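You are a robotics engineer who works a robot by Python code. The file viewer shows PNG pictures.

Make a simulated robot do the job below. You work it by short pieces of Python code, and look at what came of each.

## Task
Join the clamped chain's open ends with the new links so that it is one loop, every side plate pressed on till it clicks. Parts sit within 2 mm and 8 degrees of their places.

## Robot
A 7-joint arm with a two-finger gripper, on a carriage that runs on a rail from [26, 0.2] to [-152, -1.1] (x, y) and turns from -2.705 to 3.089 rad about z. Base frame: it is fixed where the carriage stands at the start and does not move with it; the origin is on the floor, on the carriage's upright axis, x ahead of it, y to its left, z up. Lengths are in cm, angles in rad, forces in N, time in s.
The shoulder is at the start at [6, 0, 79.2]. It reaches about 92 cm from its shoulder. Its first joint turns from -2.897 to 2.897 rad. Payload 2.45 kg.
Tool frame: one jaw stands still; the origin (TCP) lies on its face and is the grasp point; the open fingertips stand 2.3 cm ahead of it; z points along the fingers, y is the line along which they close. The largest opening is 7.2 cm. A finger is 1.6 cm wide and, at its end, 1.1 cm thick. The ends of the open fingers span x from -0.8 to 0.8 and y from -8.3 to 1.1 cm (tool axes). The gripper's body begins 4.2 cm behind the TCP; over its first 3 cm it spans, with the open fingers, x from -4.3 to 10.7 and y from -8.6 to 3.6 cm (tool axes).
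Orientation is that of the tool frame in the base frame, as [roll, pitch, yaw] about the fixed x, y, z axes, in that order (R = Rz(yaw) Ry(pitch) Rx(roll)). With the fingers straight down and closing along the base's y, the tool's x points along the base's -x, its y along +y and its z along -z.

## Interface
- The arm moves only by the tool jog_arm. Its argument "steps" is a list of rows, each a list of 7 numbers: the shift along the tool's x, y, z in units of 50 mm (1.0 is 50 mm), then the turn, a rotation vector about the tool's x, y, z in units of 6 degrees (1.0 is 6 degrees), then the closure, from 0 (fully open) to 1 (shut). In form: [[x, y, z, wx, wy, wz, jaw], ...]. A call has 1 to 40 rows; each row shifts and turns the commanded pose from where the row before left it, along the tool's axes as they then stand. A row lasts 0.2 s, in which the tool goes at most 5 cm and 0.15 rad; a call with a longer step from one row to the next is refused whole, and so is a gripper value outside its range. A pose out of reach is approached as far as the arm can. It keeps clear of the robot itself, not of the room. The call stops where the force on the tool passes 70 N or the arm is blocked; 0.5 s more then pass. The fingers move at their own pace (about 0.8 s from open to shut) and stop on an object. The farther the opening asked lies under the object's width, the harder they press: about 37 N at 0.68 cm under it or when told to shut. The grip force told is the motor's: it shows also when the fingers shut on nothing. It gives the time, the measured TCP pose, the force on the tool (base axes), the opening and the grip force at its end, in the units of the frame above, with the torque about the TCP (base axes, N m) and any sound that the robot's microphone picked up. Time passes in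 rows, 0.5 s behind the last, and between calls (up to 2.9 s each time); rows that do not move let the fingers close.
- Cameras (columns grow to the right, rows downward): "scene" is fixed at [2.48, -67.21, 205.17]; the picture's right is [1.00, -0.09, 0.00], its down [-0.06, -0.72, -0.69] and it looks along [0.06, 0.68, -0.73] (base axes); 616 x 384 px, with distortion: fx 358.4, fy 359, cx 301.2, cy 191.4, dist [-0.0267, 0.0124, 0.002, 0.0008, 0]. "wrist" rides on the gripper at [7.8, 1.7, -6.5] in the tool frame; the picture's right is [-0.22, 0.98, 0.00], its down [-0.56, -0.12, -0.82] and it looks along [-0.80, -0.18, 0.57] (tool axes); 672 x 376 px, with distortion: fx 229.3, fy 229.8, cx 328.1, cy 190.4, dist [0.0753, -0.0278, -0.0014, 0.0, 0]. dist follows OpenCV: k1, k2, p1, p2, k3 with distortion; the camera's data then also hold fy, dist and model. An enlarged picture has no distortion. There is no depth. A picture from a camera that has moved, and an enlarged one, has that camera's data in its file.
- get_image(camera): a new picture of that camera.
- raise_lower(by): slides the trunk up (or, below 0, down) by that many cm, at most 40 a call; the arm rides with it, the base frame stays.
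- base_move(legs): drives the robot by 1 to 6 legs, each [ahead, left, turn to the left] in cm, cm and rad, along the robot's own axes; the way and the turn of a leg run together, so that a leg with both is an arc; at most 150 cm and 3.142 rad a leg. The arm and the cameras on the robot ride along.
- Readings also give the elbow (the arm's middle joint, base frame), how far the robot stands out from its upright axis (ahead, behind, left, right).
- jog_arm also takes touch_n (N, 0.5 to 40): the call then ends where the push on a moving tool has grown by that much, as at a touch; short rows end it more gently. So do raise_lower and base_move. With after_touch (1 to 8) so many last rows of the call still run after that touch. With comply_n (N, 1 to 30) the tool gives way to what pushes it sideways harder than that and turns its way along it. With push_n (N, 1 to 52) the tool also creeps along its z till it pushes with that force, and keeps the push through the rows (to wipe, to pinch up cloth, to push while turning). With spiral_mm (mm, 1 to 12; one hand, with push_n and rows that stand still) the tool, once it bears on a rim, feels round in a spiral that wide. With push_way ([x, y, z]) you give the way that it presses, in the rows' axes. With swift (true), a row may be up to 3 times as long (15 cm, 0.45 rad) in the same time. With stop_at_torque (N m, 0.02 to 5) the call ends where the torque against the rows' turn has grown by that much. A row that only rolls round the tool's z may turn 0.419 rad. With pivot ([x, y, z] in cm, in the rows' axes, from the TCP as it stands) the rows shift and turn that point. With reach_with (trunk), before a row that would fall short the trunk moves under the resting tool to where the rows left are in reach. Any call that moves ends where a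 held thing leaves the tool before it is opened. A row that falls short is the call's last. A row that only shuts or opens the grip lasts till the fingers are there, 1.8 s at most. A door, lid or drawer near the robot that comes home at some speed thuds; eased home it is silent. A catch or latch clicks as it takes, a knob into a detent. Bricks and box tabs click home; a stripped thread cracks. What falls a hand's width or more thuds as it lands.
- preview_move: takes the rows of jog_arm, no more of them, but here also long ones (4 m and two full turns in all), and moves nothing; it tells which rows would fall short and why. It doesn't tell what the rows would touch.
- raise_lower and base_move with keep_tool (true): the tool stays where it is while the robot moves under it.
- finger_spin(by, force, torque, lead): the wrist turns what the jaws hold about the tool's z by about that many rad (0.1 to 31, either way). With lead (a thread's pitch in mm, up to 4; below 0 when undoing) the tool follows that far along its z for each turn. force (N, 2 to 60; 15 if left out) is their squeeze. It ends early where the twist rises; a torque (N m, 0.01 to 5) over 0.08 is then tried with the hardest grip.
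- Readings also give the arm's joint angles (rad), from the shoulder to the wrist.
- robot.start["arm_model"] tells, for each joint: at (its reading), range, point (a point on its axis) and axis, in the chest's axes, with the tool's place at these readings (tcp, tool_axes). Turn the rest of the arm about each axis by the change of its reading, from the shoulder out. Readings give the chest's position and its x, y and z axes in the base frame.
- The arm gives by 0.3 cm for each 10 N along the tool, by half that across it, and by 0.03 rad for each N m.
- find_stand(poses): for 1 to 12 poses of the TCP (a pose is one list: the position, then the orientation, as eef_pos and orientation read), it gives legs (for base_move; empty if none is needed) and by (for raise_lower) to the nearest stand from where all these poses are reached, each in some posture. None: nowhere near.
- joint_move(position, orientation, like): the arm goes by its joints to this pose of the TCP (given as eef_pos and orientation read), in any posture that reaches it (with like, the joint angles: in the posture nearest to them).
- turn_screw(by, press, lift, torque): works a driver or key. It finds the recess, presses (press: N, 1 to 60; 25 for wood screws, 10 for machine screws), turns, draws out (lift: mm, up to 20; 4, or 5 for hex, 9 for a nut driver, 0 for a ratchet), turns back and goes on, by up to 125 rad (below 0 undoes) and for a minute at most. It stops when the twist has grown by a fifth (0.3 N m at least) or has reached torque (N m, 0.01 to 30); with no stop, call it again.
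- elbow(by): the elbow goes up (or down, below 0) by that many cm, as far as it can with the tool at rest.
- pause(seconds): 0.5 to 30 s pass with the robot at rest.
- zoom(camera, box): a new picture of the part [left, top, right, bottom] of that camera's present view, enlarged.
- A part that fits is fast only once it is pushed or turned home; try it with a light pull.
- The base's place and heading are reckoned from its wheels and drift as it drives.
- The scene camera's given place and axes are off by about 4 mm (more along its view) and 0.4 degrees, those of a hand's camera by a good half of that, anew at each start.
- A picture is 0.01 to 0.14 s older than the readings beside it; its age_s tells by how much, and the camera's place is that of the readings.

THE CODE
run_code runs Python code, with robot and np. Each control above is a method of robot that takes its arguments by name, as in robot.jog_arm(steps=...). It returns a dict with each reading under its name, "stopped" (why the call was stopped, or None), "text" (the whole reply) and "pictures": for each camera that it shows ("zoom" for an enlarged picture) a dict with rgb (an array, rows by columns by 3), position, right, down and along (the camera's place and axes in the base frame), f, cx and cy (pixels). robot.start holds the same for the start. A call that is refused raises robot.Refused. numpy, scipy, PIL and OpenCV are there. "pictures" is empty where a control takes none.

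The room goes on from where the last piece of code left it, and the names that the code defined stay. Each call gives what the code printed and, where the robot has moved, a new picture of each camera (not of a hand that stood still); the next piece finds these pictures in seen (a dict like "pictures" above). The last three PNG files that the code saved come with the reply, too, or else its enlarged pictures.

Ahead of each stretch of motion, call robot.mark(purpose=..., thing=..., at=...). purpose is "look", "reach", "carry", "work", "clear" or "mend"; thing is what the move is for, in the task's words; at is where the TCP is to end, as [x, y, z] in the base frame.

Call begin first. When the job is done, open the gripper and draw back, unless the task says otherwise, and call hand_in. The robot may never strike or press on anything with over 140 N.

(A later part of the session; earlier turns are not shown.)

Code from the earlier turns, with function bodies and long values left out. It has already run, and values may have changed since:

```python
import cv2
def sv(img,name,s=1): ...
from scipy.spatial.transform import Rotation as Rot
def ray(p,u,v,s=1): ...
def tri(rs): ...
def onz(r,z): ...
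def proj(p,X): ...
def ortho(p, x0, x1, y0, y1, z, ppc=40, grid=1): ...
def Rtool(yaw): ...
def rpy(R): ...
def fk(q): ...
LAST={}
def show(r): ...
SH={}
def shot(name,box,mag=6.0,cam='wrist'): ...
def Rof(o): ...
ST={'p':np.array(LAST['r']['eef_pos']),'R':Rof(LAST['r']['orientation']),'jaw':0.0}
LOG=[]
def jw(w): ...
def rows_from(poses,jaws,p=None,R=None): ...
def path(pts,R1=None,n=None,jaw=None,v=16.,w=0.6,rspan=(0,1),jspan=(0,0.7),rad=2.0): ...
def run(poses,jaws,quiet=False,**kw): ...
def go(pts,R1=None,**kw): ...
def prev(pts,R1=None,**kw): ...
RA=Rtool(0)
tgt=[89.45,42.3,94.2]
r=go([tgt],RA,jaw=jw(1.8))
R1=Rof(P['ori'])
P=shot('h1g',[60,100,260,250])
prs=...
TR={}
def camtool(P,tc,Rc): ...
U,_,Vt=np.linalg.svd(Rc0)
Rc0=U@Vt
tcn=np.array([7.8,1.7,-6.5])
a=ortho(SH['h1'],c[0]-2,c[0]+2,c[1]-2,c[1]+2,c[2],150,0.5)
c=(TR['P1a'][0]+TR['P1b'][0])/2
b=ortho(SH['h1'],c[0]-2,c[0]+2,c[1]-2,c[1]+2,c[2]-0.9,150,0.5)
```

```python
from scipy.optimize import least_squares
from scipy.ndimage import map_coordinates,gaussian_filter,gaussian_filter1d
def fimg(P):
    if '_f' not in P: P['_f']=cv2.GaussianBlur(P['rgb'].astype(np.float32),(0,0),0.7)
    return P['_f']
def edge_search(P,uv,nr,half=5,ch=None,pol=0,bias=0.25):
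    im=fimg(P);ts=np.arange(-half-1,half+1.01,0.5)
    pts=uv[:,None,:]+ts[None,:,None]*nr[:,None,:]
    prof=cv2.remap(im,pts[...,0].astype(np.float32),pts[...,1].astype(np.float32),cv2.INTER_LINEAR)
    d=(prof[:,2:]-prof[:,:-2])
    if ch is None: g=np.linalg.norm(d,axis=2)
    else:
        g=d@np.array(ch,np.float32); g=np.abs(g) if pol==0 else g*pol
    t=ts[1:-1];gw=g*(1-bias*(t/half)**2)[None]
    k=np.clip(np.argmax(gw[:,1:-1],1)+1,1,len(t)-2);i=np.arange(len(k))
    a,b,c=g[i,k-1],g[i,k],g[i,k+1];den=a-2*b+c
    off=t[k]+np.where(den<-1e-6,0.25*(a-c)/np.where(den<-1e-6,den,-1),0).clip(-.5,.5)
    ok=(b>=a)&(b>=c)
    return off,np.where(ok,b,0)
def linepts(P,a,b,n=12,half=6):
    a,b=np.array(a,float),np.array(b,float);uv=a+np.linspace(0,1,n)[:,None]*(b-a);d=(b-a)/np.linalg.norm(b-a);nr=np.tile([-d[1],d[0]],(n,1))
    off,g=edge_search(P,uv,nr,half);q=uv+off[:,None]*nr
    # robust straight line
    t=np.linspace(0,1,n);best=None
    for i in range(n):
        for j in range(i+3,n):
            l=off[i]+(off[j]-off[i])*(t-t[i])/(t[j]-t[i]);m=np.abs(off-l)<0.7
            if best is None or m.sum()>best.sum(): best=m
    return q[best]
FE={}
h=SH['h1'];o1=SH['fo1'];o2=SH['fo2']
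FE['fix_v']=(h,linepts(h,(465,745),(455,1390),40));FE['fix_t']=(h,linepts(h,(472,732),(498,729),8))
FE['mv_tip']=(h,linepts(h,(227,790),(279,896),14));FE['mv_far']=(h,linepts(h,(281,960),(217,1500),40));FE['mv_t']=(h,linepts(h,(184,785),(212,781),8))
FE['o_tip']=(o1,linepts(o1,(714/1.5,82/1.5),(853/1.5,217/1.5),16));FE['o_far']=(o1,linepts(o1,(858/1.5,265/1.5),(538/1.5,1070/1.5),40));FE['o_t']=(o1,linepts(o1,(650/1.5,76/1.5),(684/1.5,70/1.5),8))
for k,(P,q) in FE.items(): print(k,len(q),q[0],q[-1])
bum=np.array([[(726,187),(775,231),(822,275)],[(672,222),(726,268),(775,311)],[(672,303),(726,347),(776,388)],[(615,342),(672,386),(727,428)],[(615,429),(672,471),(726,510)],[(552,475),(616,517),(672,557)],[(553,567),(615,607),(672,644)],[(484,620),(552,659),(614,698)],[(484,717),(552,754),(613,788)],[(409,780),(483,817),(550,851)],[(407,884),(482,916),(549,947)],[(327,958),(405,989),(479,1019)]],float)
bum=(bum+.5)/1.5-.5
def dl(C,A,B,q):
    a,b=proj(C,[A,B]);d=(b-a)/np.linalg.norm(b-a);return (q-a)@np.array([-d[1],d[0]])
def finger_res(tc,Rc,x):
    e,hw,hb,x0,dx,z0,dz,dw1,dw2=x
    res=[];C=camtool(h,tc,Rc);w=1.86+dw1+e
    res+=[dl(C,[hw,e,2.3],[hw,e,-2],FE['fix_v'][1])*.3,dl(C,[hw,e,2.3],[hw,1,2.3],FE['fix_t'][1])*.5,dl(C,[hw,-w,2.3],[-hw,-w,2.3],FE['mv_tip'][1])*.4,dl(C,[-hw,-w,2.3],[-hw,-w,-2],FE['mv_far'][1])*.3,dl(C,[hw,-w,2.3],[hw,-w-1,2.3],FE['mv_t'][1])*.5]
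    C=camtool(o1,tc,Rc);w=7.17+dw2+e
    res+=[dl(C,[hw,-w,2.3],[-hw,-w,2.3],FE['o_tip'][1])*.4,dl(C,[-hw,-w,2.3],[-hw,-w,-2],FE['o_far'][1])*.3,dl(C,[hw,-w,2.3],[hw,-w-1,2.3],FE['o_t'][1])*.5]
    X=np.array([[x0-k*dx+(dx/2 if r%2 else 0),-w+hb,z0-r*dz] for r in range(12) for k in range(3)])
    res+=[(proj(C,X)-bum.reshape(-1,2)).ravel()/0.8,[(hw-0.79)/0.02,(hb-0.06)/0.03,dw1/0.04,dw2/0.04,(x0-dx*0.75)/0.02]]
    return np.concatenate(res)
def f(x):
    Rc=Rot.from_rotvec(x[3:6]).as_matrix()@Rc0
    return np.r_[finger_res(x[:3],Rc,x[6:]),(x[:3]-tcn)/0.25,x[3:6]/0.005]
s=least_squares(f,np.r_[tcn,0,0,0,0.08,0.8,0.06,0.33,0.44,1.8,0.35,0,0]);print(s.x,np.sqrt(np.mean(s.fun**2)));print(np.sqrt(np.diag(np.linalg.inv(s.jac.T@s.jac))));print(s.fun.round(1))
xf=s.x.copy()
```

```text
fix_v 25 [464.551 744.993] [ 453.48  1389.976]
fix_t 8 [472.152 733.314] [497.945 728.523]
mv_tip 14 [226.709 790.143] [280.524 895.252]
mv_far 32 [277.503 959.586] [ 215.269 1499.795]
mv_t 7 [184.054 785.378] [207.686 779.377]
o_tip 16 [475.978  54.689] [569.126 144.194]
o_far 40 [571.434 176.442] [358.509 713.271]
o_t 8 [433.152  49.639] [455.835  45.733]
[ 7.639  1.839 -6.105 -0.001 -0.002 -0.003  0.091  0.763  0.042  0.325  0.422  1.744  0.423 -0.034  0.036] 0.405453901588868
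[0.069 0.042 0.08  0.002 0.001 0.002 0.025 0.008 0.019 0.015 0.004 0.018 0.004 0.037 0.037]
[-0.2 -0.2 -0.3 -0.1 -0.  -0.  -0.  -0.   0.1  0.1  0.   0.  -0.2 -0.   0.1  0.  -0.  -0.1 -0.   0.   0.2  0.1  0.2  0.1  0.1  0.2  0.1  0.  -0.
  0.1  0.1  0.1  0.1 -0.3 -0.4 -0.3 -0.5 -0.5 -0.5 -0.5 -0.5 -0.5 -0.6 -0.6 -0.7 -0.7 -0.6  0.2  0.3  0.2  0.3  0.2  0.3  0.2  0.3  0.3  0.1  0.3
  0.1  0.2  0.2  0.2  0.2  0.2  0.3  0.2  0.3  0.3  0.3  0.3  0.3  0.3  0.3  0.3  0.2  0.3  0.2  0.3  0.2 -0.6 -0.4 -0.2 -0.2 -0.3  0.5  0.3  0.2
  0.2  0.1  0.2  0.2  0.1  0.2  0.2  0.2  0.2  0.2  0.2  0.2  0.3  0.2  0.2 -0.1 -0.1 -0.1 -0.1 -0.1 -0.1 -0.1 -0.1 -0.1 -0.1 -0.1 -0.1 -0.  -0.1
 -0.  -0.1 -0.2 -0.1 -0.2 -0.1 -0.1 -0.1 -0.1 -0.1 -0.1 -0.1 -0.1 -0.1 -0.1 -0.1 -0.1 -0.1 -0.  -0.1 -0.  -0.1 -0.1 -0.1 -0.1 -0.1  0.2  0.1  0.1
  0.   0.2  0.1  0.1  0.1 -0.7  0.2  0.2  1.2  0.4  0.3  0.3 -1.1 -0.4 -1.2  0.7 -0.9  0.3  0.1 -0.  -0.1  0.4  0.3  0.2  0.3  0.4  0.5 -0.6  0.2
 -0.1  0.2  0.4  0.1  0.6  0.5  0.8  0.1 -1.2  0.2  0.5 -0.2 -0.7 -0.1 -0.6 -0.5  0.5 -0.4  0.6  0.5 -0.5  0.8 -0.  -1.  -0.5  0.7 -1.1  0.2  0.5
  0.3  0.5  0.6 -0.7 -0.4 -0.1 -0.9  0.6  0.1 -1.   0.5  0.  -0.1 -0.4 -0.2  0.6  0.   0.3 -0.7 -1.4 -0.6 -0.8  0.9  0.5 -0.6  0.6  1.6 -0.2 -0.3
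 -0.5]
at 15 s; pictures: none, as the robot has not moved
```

```python
CAL=dict(tc=xf[:3].copy(),Rc=Rot.from_rotvec(xf[3:6]).as_matrix()@Rc0)
def orth(M): U,_,Vt=np.linalg.svd(M);return U@Vt
def tool_c(P):
    R=orth(np.c_[P['right'],P['down'],P['along']])@Rc0.T
    return np.array(P['position'])-R@tcn,R
def camat(P,p,R):
    fimg(P);Rw=R@CAL['Rc']
    return dict(f=P['f'],cx=P['cx'],cy=P['cy'],position=p+R@CAL['tc'],right=Rw[:,0],down=Rw[:,1],along=Rw[:,2],rgb=P['rgb'],_f=P['_f'])
def cam(P): return camat(P,*tool_c(P))
def camT(P): return camat(P,np.zeros(3),np.eye(3))
PITCH=1.27
DIM=dict(ri=0.59,rh=0.21,ro=0.515,rho=0.205,rp=0.195,t=0.15,hp=0.85)
def circ(c,r,a0,a1,n):
    a=np.radians(np.linspace(a0,a1,n,endpoint=abs(a1-a0)<359));N=np.c_[np.cos(a),np.sin(a),0*a];return np.array(c)+r*N,N
def model(kind,D=DIM):
    """points, outward normals, group; long axis is local y; z=0 is the top face (pin link: the ring under the pin's chamfer)"""
    L=[];hp=PITCH/2
    if kind=='I':
        L=[(circ([0,hp,0],D['ri'],-5,185,30),0),(circ([0,-hp,0],D['ri'],175,365,30),0),(circ([0,hp,0],D['rh'],0,360,24),1),(circ([0,-hp,0],D['rh'],0,360,24),1)]
    if kind=='S':
        L=[(circ([0,hp,0],D['ro'],-5,185,30),0),(circ([0,-hp,0],D['ro'],175,365,30),0),(circ([0,hp,0],D['rho'],0,360,24),1),(circ([0,-hp,0],D['rho'],0,360,24),1)]
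    if kind=='P':
        L=[(circ([0,hp,0],D['rp'],0,360,24),2),(circ([0,-hp,0],D['rp'],0,360,24),2),(circ([0,hp,-D['hp']],D['ro'],-5,185,30),3),(circ([0,-hp,-D['hp']],D['ro'],175,365,30),3)]
    return np.vstack([l[0][0] for l in L]),np.vstack([l[0][1] for l in L]),np.concatenate([np.full(len(l[0][0]),l[1]) for l in L])
def pR(pose):
    R=Rot.from_euler('z',pose[3]).as_matrix()
    if len(pose)>4: R=R@Rot.from_euler('xy',pose[4:6]).as_matrix()
    return R
def place(X,pose): return X@pR(pose).T+np.array(pose[:3])
def measure(C,kind,pose,half,D=DIM,mask=None):
    X,N,G=model(kind,D);Xw=place(X,pose);Nw=N@pR(pose).T
    uv=proj(C,Xw);tg=proj(C,Xw+0.01*np.cross(pR(pose)[:,2],Nw))-uv;nr=np.c_[tg[:,1],-tg[:,0]];nr/=np.linalg.norm(nr,axis=1)[:,None]
    nr*=np.sign(((proj(C,Xw+0.01*Nw)-uv)*nr).sum(1))[:,None]
    off=np.zeros(len(X));g=off.copy()
    spec={'I':{0:([0,0.3,0.7],-1),1:([0.3,0.3,0.4],1)},'S':{0:([1,-1.2,0],-1),1:([1,-1.0,0],1)},'P':{2:([0,0.3,0.7],0),3:([1,-1.2,0],-1)}}[kind]
    for k,(ch,pol) in spec.items():
        m=G==k;off[m],g[m]=edge_search(C,uv[m],nr[m],half,ch,pol)
    view=(C['position']-Xw);view/=np.linalg.norm(view,axis=1)[:,None];fac=(view*Nw).sum(1)*np.where(G==1,-1,1)
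    w=np.clip(g/8,0,1)*(g>2)
    if kind=='S': w*=np.where(fac>0.05,0.0,1)
    if kind=='P': w*=np.where((G==3)&(fac>0.05),0.0,1)
    H,W=C['rgb'].shape[:2];w*=(uv[:,0]>8)&(uv[:,0]<W-8)&(uv[:,1]>8)&(uv[:,1]<H-8)
    if mask is not None: w*=mask(X,G,uv)
    return uv+off[:,None]*nr,nr,w
def fit(Cs,kind,pose,fixz=False,dims=(),halves=(8,5,3,3),D=None,mask=None,zs=None):
    Cs=Cs if isinstance(Cs,list) else [Cs];D=dict(DIM if D is None else D);pose=np.array(pose,float);n=len(pose);z0=pose[2]
    for half in halves:
        M=[measure(C,kind,pose,half,D,mask) for C in Cs]
        def f(x):
            DD=dict(D);DD.update(zip(dims,x[n:]));Xw=place(model(kind,DD)[0],x[:n])
            return np.concatenate([((proj(C,Xw)-q)*nr).sum(1)*w for C,(q,nr,w) in zip(Cs,M)]+[[(x[2]-z0)*(1e3 if fixz else (0.01 if zs is None else 1/zs))]])
        s=least_squares(f,np.r_[pose,[D[d] for d in dims]],loss='cauchy',f_scale=max(0.6,half/5));pose=s.x[:n];D.update(zip(dims,s.x[n:]))
    ww=np.concatenate([m[2] for m in M]);rr=s.fun[:-1][ww>0.3]
    info=dict(n=int((np.abs(rr)<1).sum()),of=len(rr),med=round(float(np.median(np.abs(rr))),2),**{d:round(float(D[d]),4) for d in dims})
    return pose,info
def crop(C,X,size=160,s=3,draw=()):
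    u,v=proj(C,X)[0];M=np.array([[s,0,-(u-size/2)*s],[0,s,-(v-size/2)*s]],float) if np.isscalar(size) else np.array([[s,0,-(u-size[0]/2)*s],[0,s,-(v-size[1]/2)*s]],float)
    sz=(size,size) if np.isscalar(size) else size
    im=cv2.warpAffine(C['rgb'],M,(int(sz[0]*s),int(sz[1]*s)),flags=cv2.INTER_CUBIC)
    for Xw,col in draw:
        for p in proj(C,Xw)@M[:,:2].T+M[:,2]: cv2.circle(im,(int(p[0]*16),int(p[1]*16)),18,col,-1,cv2.LINE_AA,4)
    return im
def init2(C,a,b,z=None):
    """pose from the pixels of the two holes or pin tips (level part); z from the pitch if not given"""
    ra,rb=ray(C,*a),ray(C,*b)
    if z is None:
        z1=C['position'][2]+np.sign(ra[1][2])*10;d=np.linalg.norm(onz(ra,z1)-onz(rb,z1));z=C['position'][2]+(z1-C['position'][2])*PITCH/d
    A,B=onz(ra,z),onz(rb,z);d=A-B
    return np.r_[(A+B)/2,np.arctan2(-d[0],d[1])]
C=cam(SH['h1']);print(tool_c(SH['h1'])[0],tool_c(SH['v0a'])[0])
ims=[]
for nm,kind,a,b,dims in [('I2','I',(822,508),(807,609),('ri','rh')),('I3','I',(1013,756),(1012,826),('ri','rh')),('P1','P',(455,463),(486,582),('rp','ro','hp')),('S4','S',(1182,877),(1162,934),('ro','rho'))]:
    p0=init2(C,a,b);p,info=fit(C,kind,p0,dims=dims);print(nm,p0,p,info)
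    D=dict(DIM);D.update({d:info[d] for d in dims})
    ims.append(crop(C,p[:3]-[0,0,0.3],(200,300),2,[(place(model(kind,D)[0],p),(0,255,0))]))
sv(np.hstack(ims),'o.png')
```

```text
[89.625 42.494 94.304] [ 65.951  28.889 112.576]
I2 [93.013 40.351 86.556 -0.161] [93.006 40.37  86.596 -0.169] {'n': 105, 'of': 107, 'med': 0.14, 'ri': 0.5764, 'rh': 0.2087}
I3 [95.441 36.419 86.709  0.071] [95.457 36.311 86.613  0.064] {'n': 105, 'of': 105, 'med': 0.12, 'ri': 0.5766, 'rh': 0.2073}
P1 [89.62  42.727 88.362  0.003] [89.617 42.729 88.371  0.006] {'n': 72, 'of': 77, 'med': 0.13, 'rp': 0.1948, 'ro': 0.5146, 'hp': 1.002}
S4 [98.182 32.854 86.061 -0.058] [98.211 32.793 85.997 -0.054] {'n': 52, 'of': 52, 'med': 0.11, 'ro': 0.5145, 'rho': 0.1991}
at 15 s; pictures: o.png
```

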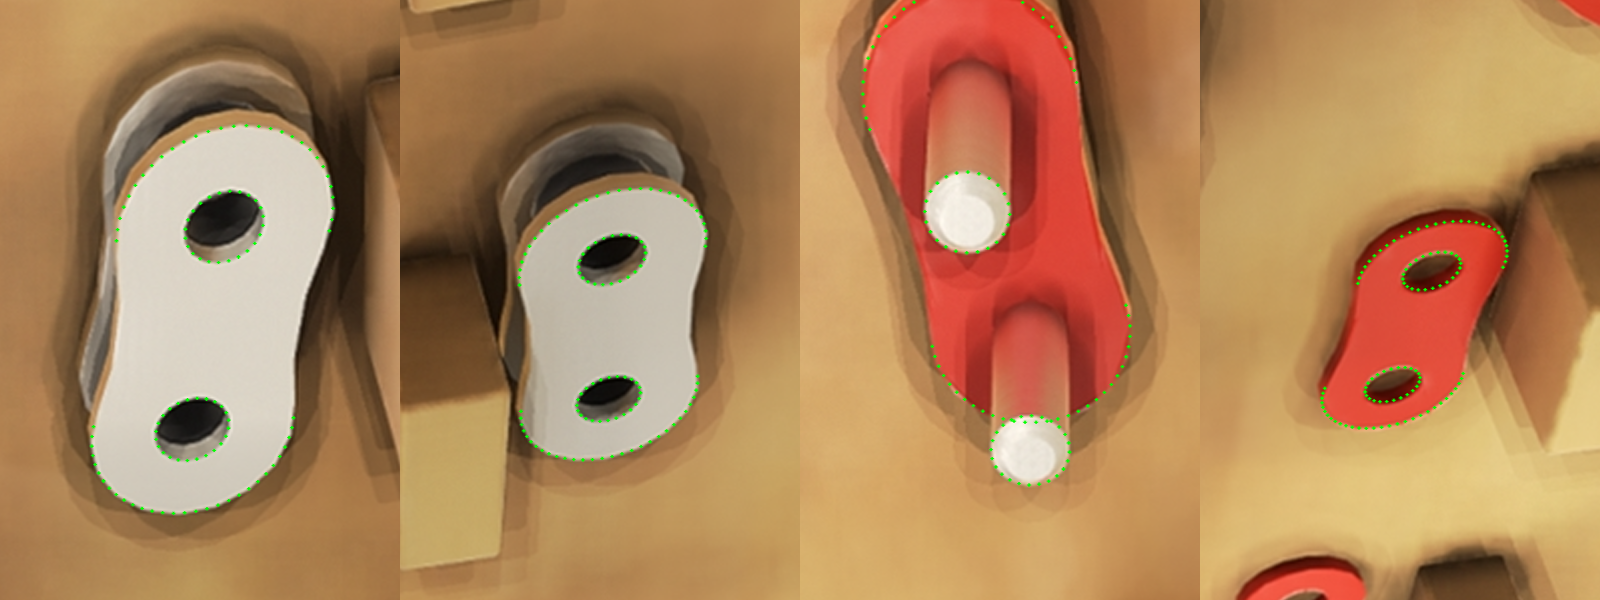

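```python
DIM.update(ri=0.5765,rh=0.208,ro=0.5145,rho=0.199,rp=0.195,hp=1.0)
C=cam(SH['h1']);MAP={}
for nm,kind,a,b in [('P1','P',(455,463),(486,582)),('I2','I',(822,508),(807,609)),('I3','I',(1013,756),(1012,826)),('I4','I',(934,1088),(932,1133)),('I5','I',(856,1168),(855,1203)),('I6','I',(830,1298),(845,1321)),('I7','I',(990,1283),(994,1308)),
   ('S4','S',(1182,877),(1162,934)),('S5','S',(1117,1043),(1107,1086)),('S6','S',(1233,1147),(1220,1180)),('S7','S',(1137,1338),(1128,1362)),('S8','S',(1067,1360),(1041,1378))]:
    z={'I':86.6,'S':86.0,'P':88.4}[kind]+(1.3 if nm in('I4','S7') else 0)
    p0=init2(C,a,b,z);p,info=fit(C,kind,p0,halves=(5,4,3,3));MAP[nm]=p;print(nm,p,info)
p0=np.r_[init2(C,(1274,637),(1261,718),86.3),0,-0.6];p,info=fit(C,'S',p0,halves=(10,8,5,3,3));print('S3',p,info);MAP['S3']=p
C0=cam(SH['v0b']);MAP0={}
for nm,kind,a,b in [('P1','P',(1020,192),(974,200)),('P2','P',(853,219),(809,226)),('P3','P',(693,244),(650,251)),('P6','P',(128,313),(90,314)),('I1','I',(1131,190),(1090,190)),('I2','I',(910,247),(871,250)),('I4','I',(625,349),(588,353)),
   ('S2','S',(1018,325),(986,339)),('S4','S',(673,367),(640,371)),('S7','S',(321,463),(291,467)),('S8','S',(214,436),(184,434))]:
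    z={'I':86.6,'S':86.0,'P':88.4}[kind]+(1.3 if nm in('I4','S7') else 0)-(1.3 if nm=='P6' else 0)
    p0=init2(C0,a,b,z);p,info=fit(C0,kind,p0,halves=(4,3,3),fixz=True);MAP0[nm]=p;print('v0',nm,p,info)
```

```text
P1 [89.616 42.726 88.366  0.006] {'n': 70, 'of': 73, 'med': 0.12}
I2 [93.006 40.369 86.595 -0.169] {'n': 102, 'of': 104, 'med': 0.15}
I3 [95.458 36.309 86.61   0.064] {'n': 104, 'of': 104, 'med': 0.18}
I4 [94.389 31.037 88.022  0.005] {'n': 106, 'of': 106, 'med': 0.18}
I5 [93.356 26.554 86.606 -0.001] {'n': 103, 'of': 104, 'med': 0.18}
I6 [92.936 21.269 86.644  0.234] {'n': 104, 'of': 104, 'med': 0.2}
I7 [96.271 21.208 86.644  0.119] {'n': 103, 'of': 105, 'med': 0.2}
S4 [98.21  32.795 85.998 -0.053] {'n': 54, 'of': 54, 'med': 0.11}
S5 [97.9   28.692 85.993  0.006] {'n': 57, 'of': 57, 'med': 0.15}
S6 [100.499  24.876  86.062   0.034] {'n': 55, 'of': 56, 'med': 0.23}
S7 [99.219 19.497 87.448  0.017] {'n': 49, 'of': 50, 'med': 0.18}
S8 [98.298 15.381 86.058 -0.314] {'n': 52, 'of': 54, 'med': 0.11}
S3 [98.46  37.319 86.379  0.087  0.012 -1.109] {'n': 53, 'of': 53, 'med': 0.16}
v0 P1 [89.23  42.478 88.4    0.006] {'n': 73, 'of': 73, 'med': 0.17}
v0 P2 [89.278 37.807 88.4    0.006] {'n': 73, 'of': 73, 'med': 0.12}
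v0 P3 [89.329 33.137 88.4    0.012] {'n': 74, 'of': 74, 'med': 0.17}
v0 P6 [89.738 14.698 87.1   -0.175] {'n': 73, 'of': 73, 'med': 0.21}
v0 I1 [91.469 46.524 86.6   -0.211] {'n': 104, 'of': 104, 'med': 0.18}
v0 I2 [92.659 40.155 86.6   -0.165] {'n': 106, 'of': 106, 'med': 0.18}
v0 I4 [94.196 30.836 87.9    0.012] {'n': 108, 'of': 108, 'med': 0.19}
v0 S2 [98.387 44.473 86.     0.371] {'n': 43, 'of': 48, 'med': 0.12}
v0 S4 [97.847 32.566 86.    -0.063] {'n': 50, 'of': 50, 'med': 0.12}
v0 S7 [99.061 19.137 87.3    0.024] {'n': 52, 'of': 53, 'med': 0.16}
v0 S8 [98.037 15.044 86.    -0.32 ] {'n': 54, 'of': 54, 'med': 0.16}
at 15 s; pictures: none, as the robot has not moved
```

```python
def Rz(a): return Rot.from_euler('z',a).as_matrix()
def rv(Ra,Rb): return Rot.from_matrix(Ra@Rb.T).as_rotvec()
def sync(P=None,pr=True):
    if P is None: P=robot.get_image(camera='wrist')['pictures']['wrist']
    p,R=tool_c(P)
    if pr: print('  cam-pose',p,'d',p-ST['p'],'drot',(rv(R,ST['R'])*1000).round(1),'eef-cam',(np.array(LAST['r']['eef_pos'])-p).round(2))
    ST['p'],ST['R']=p,R
_run=run
def run(poses,jaws,quiet=False,**kw):
    rows=rows_from(poses,jaws)
    r=robot.jog_arm(steps=rows,**kw);LAST['r']=r
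    ST['p'],ST['R']=poses[-1][0].copy(),poses[-1][1].copy();ST['jaw']=jaws[-1]
    LOG.append(dict(cmd=ST['p'].copy(),R=ST['R'].copy(),r={k:v for k,v in r.items() if k!='pictures'}))
    known=('time_s','eef_pos','orientation','wrist_force','moment','gripper_width','grasp_force','joint angles','elbow','trunk travel','robot x','stands out','chest ','at ','joints allow')
    extra=[l for l in r['text'].split('\n') if not l.startswith(known)]
    if not quiet: print(f"t {r['time_s']} F {r['wrist_force']} M {r['moment']} w {r['gripper_width']} g {r['grasp_force']} j4 {r['joint angles'][3]} cz {r['chest position'][2]}",r['stopped'] or '',extra or '')
    return r
sync(SH['h1'])
p=MAP['P1'];tgt=np.array([p[0]+0.195+0.25,p[1],p[2]-1.0+0.3+2.3])
robot.mark(purpose='reach',thing='first pin link',at=tgt.tolist())
go([tgt],Rz(p[3])@RA,v=6);sync()
P=shot('g1',[250,70,470,190]);C=cam(P)
q,info=fit(C,'I',MAP['I3'],halves=(15,10,5,3,3));print('I3',q,info,q-MAP['I3'])
sv(P['rgb'],'o.png')
```

```text
cam-pose [89.625 42.494 94.304] d [0.175 0.194 0.104] drot [ 0.6 -0.9 -0.2] eef-cam [-0.08 -0.28  0.09]
t 16.4 F [-0.3, 0.5, -0.6] M [0.0, 0.01, 0.02] w 1.86 g 0.1 j4 0.716 cz 104.06  
  cam-pose [90.045 42.655 90.086] d [-0.016 -0.071  0.12 ] drot [ 0.4 -0.3  4.2] eef-cam [-0.12 -0.25 -0.02]
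I3 [95.478 36.235 86.609  0.064] {'n': 64, 'of': 64, 'med': 0.15} [ 0.02  -0.073 -0.001 -0.   ]
at 16 s; pictures: scene, wrist, o.png
```

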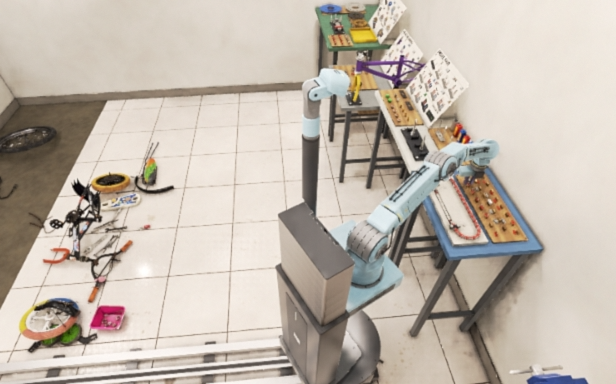

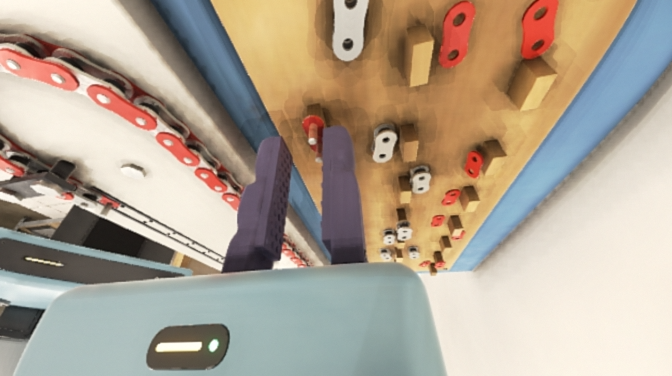

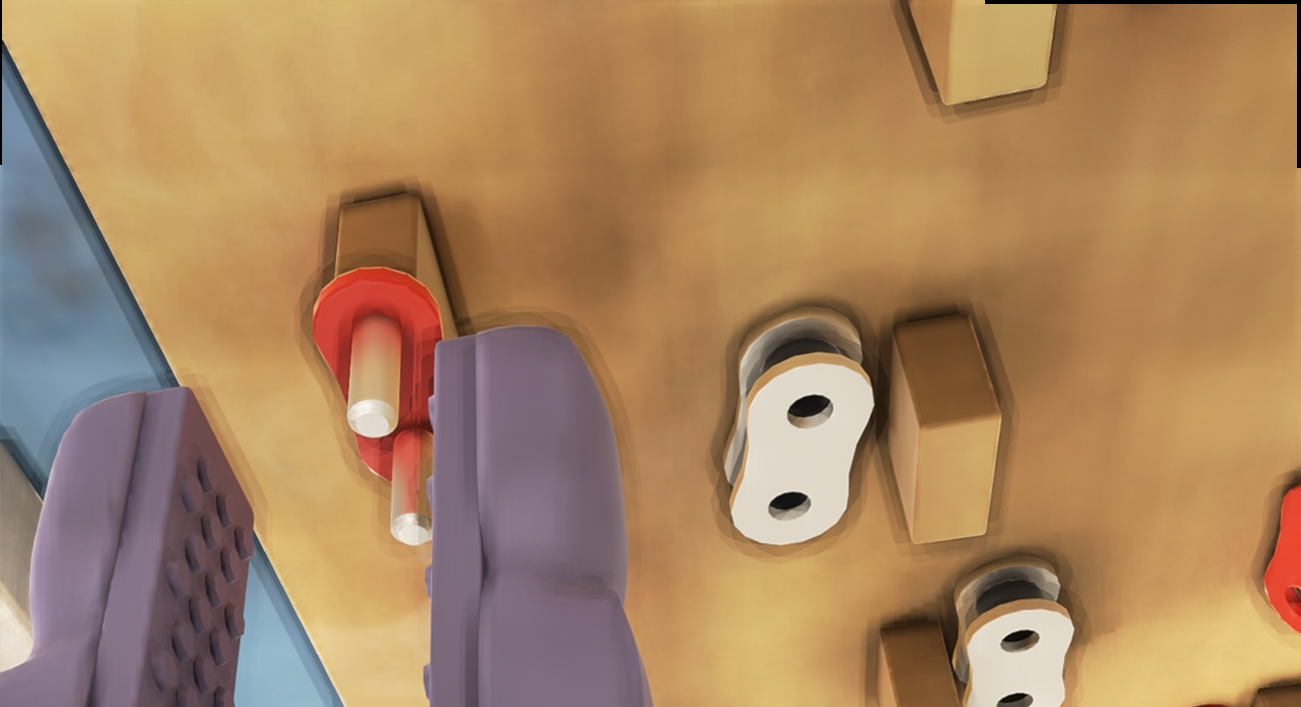

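```python
def camat(P,p,R):
    fimg(P);Rw=R@CAL['Rc']
    return dict(f=P['f'],cx=P['cx'],cy=P['cy'],position=p+R@CAL['tc'],right=Rw[:,0],down=Rw[:,1],along=Rw[:,2],rgb=P['rgb'],_f=P['_f'],tp=p,tR=R,width=P['width'])
def hidden(C,Xw,m=0.04):
    X=(Xw-C['tp'])@C['tR'];o=CAL['tc'];d=X-o;out=np.zeros(len(X),bool);w=C['width']
    for lo,hi in [([-.8-m,0.05-m,-5],[.8+m,1.25,2.3+m]),([-.8-m,-w-1.25,-5],[.8+m,-w-0.05+m,2.3+m])]:
        t1=(np.array(lo)-o)/d;t2=(np.array(hi)-o)/d
        tn=np.minimum(t1,t2).max(1);tf=np.maximum(t1,t2).min(1);out|=(tn<tf)&(tn<1)&(tf>0)
    return out
_measure=measure
def measure(C,kind,pose,half,D=DIM,mask=None):
    q,nr,w=_measure(C,kind,pose,half,D,mask)
    return q,nr,w*~hidden(C,place(model(kind,D)[0],pose))
C=cam(SH['g1'])
for nm in ['P1','I2']:
    q,info=fit(C,nm[0],MAP[nm],halves=(15,10,5,3,3));print(nm,q,info,q-MAP[nm])
    if nm=='P1': qP=q
P=shot('g1b',[310,0,580,190]);C=cam(P);sv(P['rgb'],'o.png')
```

```text
P1 [89.616 42.633 88.366  0.012] {'n': 47, 'of': 50, 'med': 0.19} [-0.    -0.094 -0.     0.005]
I2 [93.013 40.293 86.603 -0.166] {'n': 106, 'of': 106, 'med': 0.21} [ 0.007 -0.076  0.008  0.003]
at 16 s; pictures: o.png
```

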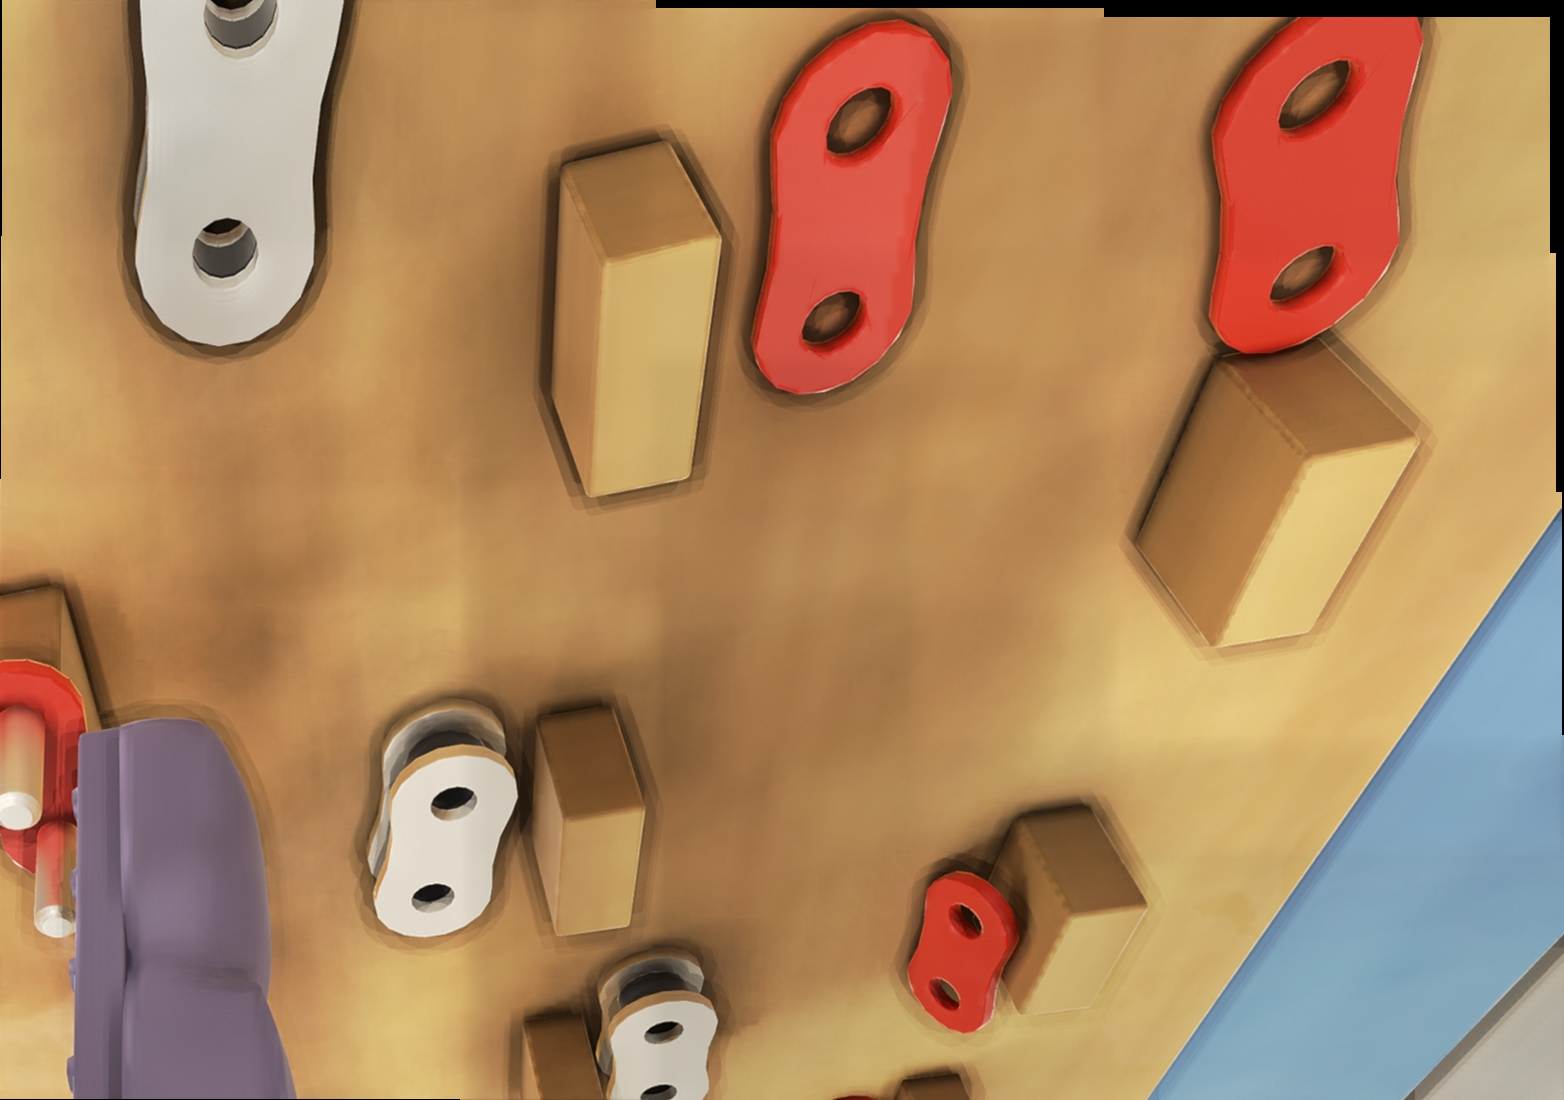

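```python
C=cam(SH['g1b']);off=np.array([0.01,-0.08,0,0])
for nm,kind,a,b,z in [('I1','I',(240,22),(226,249),86.6),('S1','S',(860,121),(832,318),86.0),('S2','S',(1315,95),(1303,274),86.0)]:
    p,info=fit(C,kind,init2(C,a,b,z),halves=(8,5,3,3));MAP[nm]=p-off;print(nm,MAP[nm],info)
for uv in [(606,263),(721,235),(691,477),(590,495),(1310,458),(1419,437),(1316,632),(1216,646),(565,821),(643,806),(630,927),(557,934)]: print(onz(ray(C,*uv),87.25)-off[:3])
for uv in [(563,163),(667,140),(541,715),(610,705),(1135,540)]: print(onz(ray(C,*uv),85.85)-off[:3])
def grip(tgt,R,jaw=1.0,n=3,extra=1):
    poses,jaws=path([tgt],R,n=n)
    poses+= [poses[-1]]*(1+extra);jaws+=[ST['jaw']]+[jaw]*extra
    return run(poses,jaws)
tgt=np.array([qP[0]+0.195+0.03,qP[1],89.97])
grip(tgt,Rz(0.008)@RA);sync()
P=shot('g1c',[250,95,420,175]);sv(P['rgb'],'o.png',1.5);C=cam(P)
for nm in ['P1','I2']:
    q,info=fit(C,nm[0],MAP[nm]+off,halves=(10,5,3,3));print(nm,q,info,q-MAP[nm])
```

```text
I1 [91.816 46.765 86.583 -0.211] {'n': 62, 'of': 66, 'med': 0.45}
S1 [95.821 45.181 86.008  0.067] {'n': 46, 'of': 53, 'med': 0.36}
S2 [98.791 44.783 86.025  0.359] {'n': 42, 'of': 47, 'med': 0.29}
[93.948 45.908 87.25 ]
[94.608 45.928 87.25 ]
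[94.637 44.356 87.25 ]
[93.966 44.363 87.25 ]
[98.749 43.624 87.25 ]
[99.394 43.639 87.25 ]
[99.484 42.045 87.25 ]
[98.79  42.063 87.25 ]
[93.98  41.218 87.25 ]
[94.633 41.259 87.25 ]
[94.675 39.658 87.25 ]
[93.993 39.701 87.25 ]
[93.954 45.911 85.85 ]
[94.615 45.907 85.85 ]
[94.021 41.221 85.85 ]
[94.645 41.207 85.85 ]
[98.767 42.064 85.85 ]
t 17.9 F [0.1, 0.1, 1.0] M [-0.02, -0.02, -0.01] w 0.41 g 34.0 j4 0.733 cz 104.06  ['mean force: [0.05, 0.14, -0.18]']
  cam-pose [89.809 42.591 89.74 ] d [-0.032 -0.041 -0.23 ] drot [-0.4 -1.8 -4.4] eef-cam [-0.03 -0.03  0.26]
numpy/_core/fromnumeric.py:3860: RuntimeWarning: Mean of empty slice.
  return _methods._mean(a, axis=axis, dtype=dtype,
numpy/_core/_methods.py:144: RuntimeWarning: invalid value encountered in scalar divide
  ret = ret.dtype.type(ret / rcount)
P1 [90.938 50.057 88.366 -1.499] {'n': 0, 'of': 0, 'med': nan} [ 1.322  7.331  0.    -1.505]
I2 [92.955 40.242 86.515 -0.165] {'n': 100, 'of': 102, 'med': 0.15} [-0.051 -0.128 -0.08   0.004]
at 18 s; pictures: scene, wrist, o.png
```

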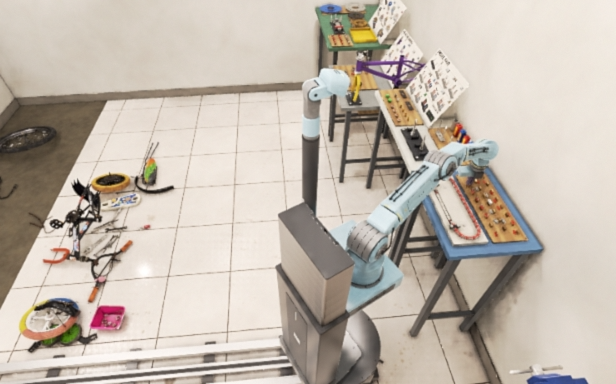

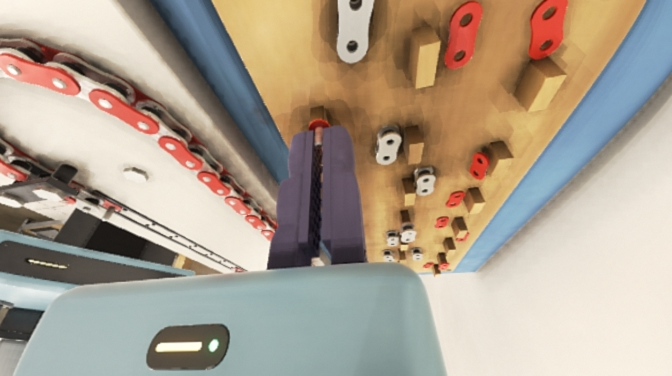

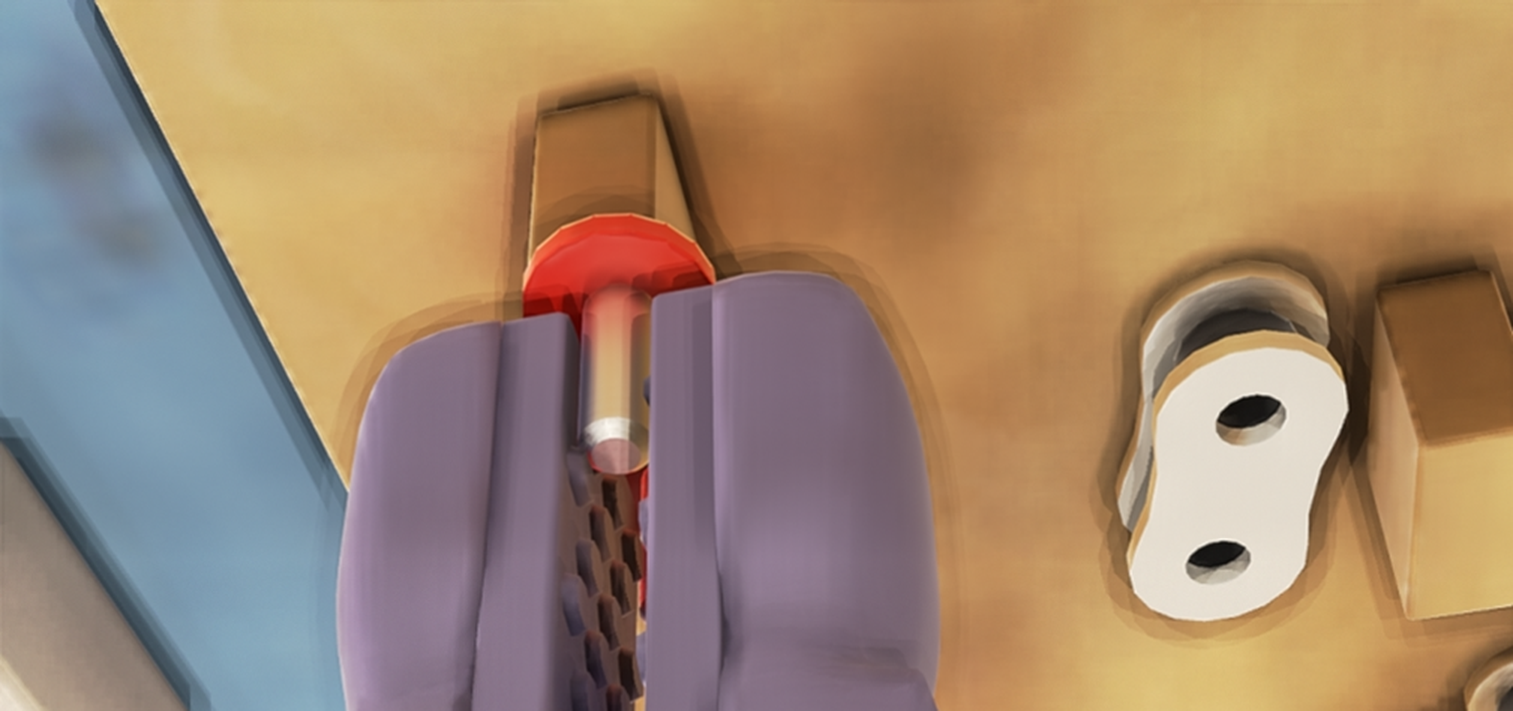

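```python
DIM['t']=0.15
def model(kind,D=DIM):
    hp=PITCH/2
    def lobes(r,z,g): return [(circ([0,hp,z],r,-5,185,30),g),(circ([0,-hp,z],r,175,365,30),g)]
    def holes(r,z,g): return [(circ([0,hp,z],r,0,360,24),g),(circ([0,-hp,z],r,0,360,24),g)]
    if kind=='I': L=lobes(D['ri'],0,0)+holes(D['rh'],0,1)
    if kind=='S': L=lobes(D['ro'],0,0)+holes(D['rho'],0,1)+lobes(D['ro'],-D['t'],4)
    if kind=='P': L=holes(D['rp'],0,2)+lobes(D['ro'],-D['hp'],0)+lobes(D['ro'],-D['hp']-D['t'],4)
    return np.vstack([l[0][0] for l in L]),np.vstack([l[0][1] for l in L]),np.concatenate([np.full(len(l[0][0]),l[1]) for l in L])
SPEC={'I':{0:([0,0.3,0.7],-1),1:([0.3,0.3,0.4],1)},'S':{0:([1,-1.2,0],-1),1:([1,-1.0,0],1),4:([1,-1.2,0],-1)},'P':{2:([0,0.3,0.7],0),0:([1,-1.2,0],-1),4:([1,-1.2,0],-1)}}
def measure(C,kind,pose,half,D=DIM,mask=None):
    X,N,G=model(kind,D);Xw=place(X,pose);Nw=N@pR(pose).T
    uv=proj(C,Xw);tg=proj(C,Xw+0.01*np.cross(pR(pose)[:,2],Nw))-uv;nr=np.c_[tg[:,1],-tg[:,0]];nr/=np.linalg.norm(nr,axis=1)[:,None]
    nr*=np.sign(((proj(C,Xw+0.01*Nw)-uv)*nr).sum(1))[:,None]
    off=np.zeros(len(X));g=off.copy()
    for k,(ch,pol) in SPEC[kind].items():
        m=G==k;off[m],g[m]=edge_search(C,uv[m],nr[m],half,ch,pol)
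    view=(C['position']-Xw);view/=np.linalg.norm(view,axis=1)[:,None];fac=(view*Nw).sum(1)*np.where(G==1,-1,1)
    w=np.clip(g/8,0,1)*(g>2)
    if kind in 'SP': w*=np.where(G==2,1,np.where(G==4,(fac>0.05)*0.6,fac<0.05))
    H,W=C['rgb'].shape[:2];w*=(uv[:,0]>8)&(uv[:,0]<W-8)&(uv[:,1]>8)&(uv[:,1]<H-8)
    if mask is not None: w*=mask(X,G,uv)
    return uv+off[:,None]*nr,nr,w*~hidden(C,Xw)
def fit(Cs,kind,pose,sig=None,dims=(),halves=(8,5,3,3),D=None,mask=None):
    Cs=Cs if isinstance(Cs,list) else [Cs];D=dict(DIM if D is None else D);pose=np.array(pose,float);n=len(pose);p0=pose.copy()
    sig=np.array(([1,1,1,1,1,1] if sig is None else list(sig))[:n],float)
    for half in halves:
        M=[measure(C,kind,pose,half,D,mask) for C in Cs]
        def f(x):
            DD=dict(D);DD.update(zip(dims,x[n:]));Xw=place(model(kind,DD)[0],x[:n])
            return np.concatenate([((proj(C,Xw)-q)*nr).sum(1)*w for C,(q,nr,w) in zip(Cs,M)]+[(x[:n]-p0)/sig])
        fs=max(0.6,half/5)
        def loss(z):
            r=np.array([np.log1p(z),1/(1+z),-1/(1+z)**2]);r[0,-n:]=z[-n:];r[1,-n:]=1;r[2,-n:]=0;return r
        s=least_squares(f,np.r_[pose,[D[d] for d in dims]],loss=loss,f_scale=fs);pose=s.x[:n];D.update(zip(dims,s.x[n:]))
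    ww=np.concatenate([m[2] for m in M]);rr=s.fun[:-n][ww>0.3]
    info=dict(n=int((np.abs(rr)<1).sum()),of=len(rr),med=round(float(np.median(np.abs(rr))),2) if len(rr) else None,**{d:round(float(D[d]),4) for d in dims})
    return pose,info
def camH(P): return camat(P,np.zeros(3),RA)
def vis(C,kind,p,D=DIM):
    X=place(model(kind,D)[0],p);return (X[measure(C,kind,p,3,D)[2]>0.1],(0,255,0))
for s_,nm in [('h1','P1'),('g1','P1'),('h1','S4'),('h1','S5'),('g1b','S1')]:
    q,info=fit(cam(SH[s_]),nm[0],MAP[nm]+(off if s_!='h1' else 0),dims=('t',));print(s_,nm,q,info)
for s_ in ['g1','g1b']: print(s_,fit(cam(SH[s_]),'I',MAP['I2']+off),tool_c(SH[s_])[0])
C=camH(SH['g1c']);hq,info=fit(C,'P',[-0.2,0,-1.454,0],sig=[.1,.1,.1,.003],halves=(12,8,5,3,3));print(hq,info)
sv(crop(C,hq[:3]-[0,0,0.5],(240,240),3,[vis(C,'P',hq)]),'o.png')
```

```text
h1 P1 [89.615 42.72  88.357  0.006] {'n': 96, 'of': 99, 'med': 0.15, 't': 0.1229}
g1 P1 [89.613 42.626 88.359  0.011] {'n': 65, 'of': 67, 'med': 0.2, 't': 0.1308}
h1 S4 [98.208 32.803 86.005 -0.052] {'n': 80, 'of': 81, 'med': 0.09, 't': 0.1135}
h1 S5 [97.902 28.686 85.988  0.007] {'n': 80, 'of': 81, 'med': 0.12, 't': 0.1157}
g1b S1 [95.835 45.099 86.002  0.068] {'n': 68, 'of': 74, 'med': 0.31, 't': 0.1023}
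g1 (array([93.013, 40.292, 86.602, -0.166]), {'n': 105, 'of': 105, 'med': 0.19}) [90.045 42.655 90.086]
g1b (array([93.011, 40.292, 86.602, -0.168]), {'n': 101, 'of': 103, 'med': 0.19}) [90.045 42.655 90.086]
[-0.145 -0.122 -1.513 -0.   ] {'n': 26, 'of': 28, 'med': 0.26}
at 18 s; pictures: o.png
```

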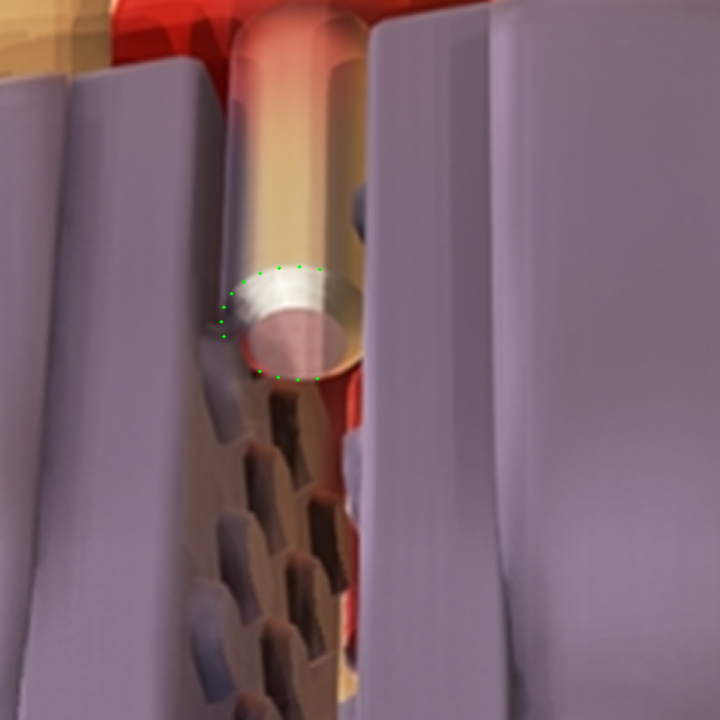

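```python
DIM.update(t=0.12,rt=0.132,ht=0.088)
_model=model
def model(kind,D=DIM):
    X,N,G=_model(kind,D)
    if kind=='P':
        hp=PITCH/2;a=[circ([0,s*hp,D['ht']],D['rt'],0,360,20) for s in(1,-1)]
        X=np.vstack([X]+[x[0] for x in a]);N=np.vstack([N]+[x[1] for x in a]);G=np.r_[G,np.full(40,5)]
    return X,N,G
SPEC['P'][5]=([0.3,0.3,0.4],0)
def measure(C,kind,pose,half,D=DIM,mask=None):
    X,N,G=model(kind,D);Xw=place(X,pose);Nw=N@pR(pose).T
    uv=proj(C,Xw);tg=proj(C,Xw+0.01*np.cross(pR(pose)[:,2],Nw))-uv;nr=np.c_[tg[:,1],-tg[:,0]];nr/=np.linalg.norm(nr,axis=1)[:,None]
    nr*=np.sign(((proj(C,Xw+0.01*Nw)-uv)*nr).sum(1))[:,None]
    off=np.zeros(len(X));g=off.copy()
    for k,(ch,pol) in SPEC[kind].items():
        m=G==k
        if m.any(): off[m],g[m]=edge_search(C,uv[m],nr[m],half,ch,pol)
    view=(C['position']-Xw);view/=np.linalg.norm(view,axis=1)[:,None];fac=(view*Nw).sum(1)*np.where(G==1,-1,1)
    w=np.clip(g/8,0,1)*(g>2)
    if kind in 'SP':
        w*=np.select([G==2,G==5,G==4],[fac>-0.35,(fac<-0.55)*0.7,(fac>0.05)*0.6],fac<0.05)
    H,W=C['rgb'].shape[:2];w*=(uv[:,0]>8)&(uv[:,0]<W-8)&(uv[:,1]>8)&(uv[:,1]<H-8)
    if mask is not None: w*=mask(X,G,uv)
    return uv+off[:,None]*nr,nr,w*~hidden(C,Xw)
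for s_ in ['h1','g1']: print(fit(cam(SH[s_]),'P',MAP['P1']+(off if s_!='h1' else 0),dims=('hp',)))
C=camH(SH['g1c']);hq,info=fit(C,'P',[-0.15,0,-1.454,0],sig=[.1,.1,.002,.003],halves=(8,5,3,3));print(hq,info)
C=cam(SH['h1g'])
for a,b in [((617,480),(648,475)),((726,564),(755,559)),((818,635),(846,631)),((897,696),(923,692)),((966,749),(991,746))]:
    print(onz(ray(C,*a),86.95),onz(ray(C,*b),86.95))
print(init2(C,(347,340),(430,403)))
ST['p']=np.array([89.86,42.719,89.82]);ST['R']=Rz(0.008)@RA
tgt=[73.1,24.3,86.9+2.0+2.574]
robot.mark(purpose='carry',thing='first pin link',at=[73.1,24.3,89.5])
go([ST['p']+[0,0,3.0],np.array(tgt)+[0,0,1.3],tgt],Rz(0.008)@RA,rad=1.5);sync()
P=shot('c1',[215,0,420,185]);sv(P['rgb'],'o.png')
```

```text
(array([89.615, 42.724, 88.364,  0.007]), {'n': 87, 'of': 90, 'med': 0.15, 'hp': 1.0017})
(array([89.612, 42.623, 88.354,  0.012]), {'n': 57, 'of': 69, 'med': 0.24, 'hp': 1.0077})
[-0.128 -0.061 -1.454 -0.   ] {'n': 26, 'of': 31, 'med': 0.36}
[72.961 36.002 86.95 ] [73.548 36.007 86.95 ]
[72.974 33.474 86.95 ] [73.58 33.5  86.95]
[72.986 30.951 86.95 ] [73.6   30.965 86.95 ]
[72.996 28.422 86.95 ] [73.617 28.458 86.95 ]
[73.014 25.884 86.95 ] [73.631 25.897 86.95 ]
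[73.62  40.052 88.259 -0.032]
t 21.5 F [-0.3, -0.4, 0.3] M [-0.01, -0.02, -0.02] w 0.41 g 34.5 j4 1.965 cz 104.11  
  cam-pose [72.842 24.222 91.605] d [-0.258 -0.078  0.131] drot [ 0.5 -0.6 -7. ] eef-cam [ 0.03 -0.15  0.06]
at 22 s; pictures: scene, wrist, o.png
```

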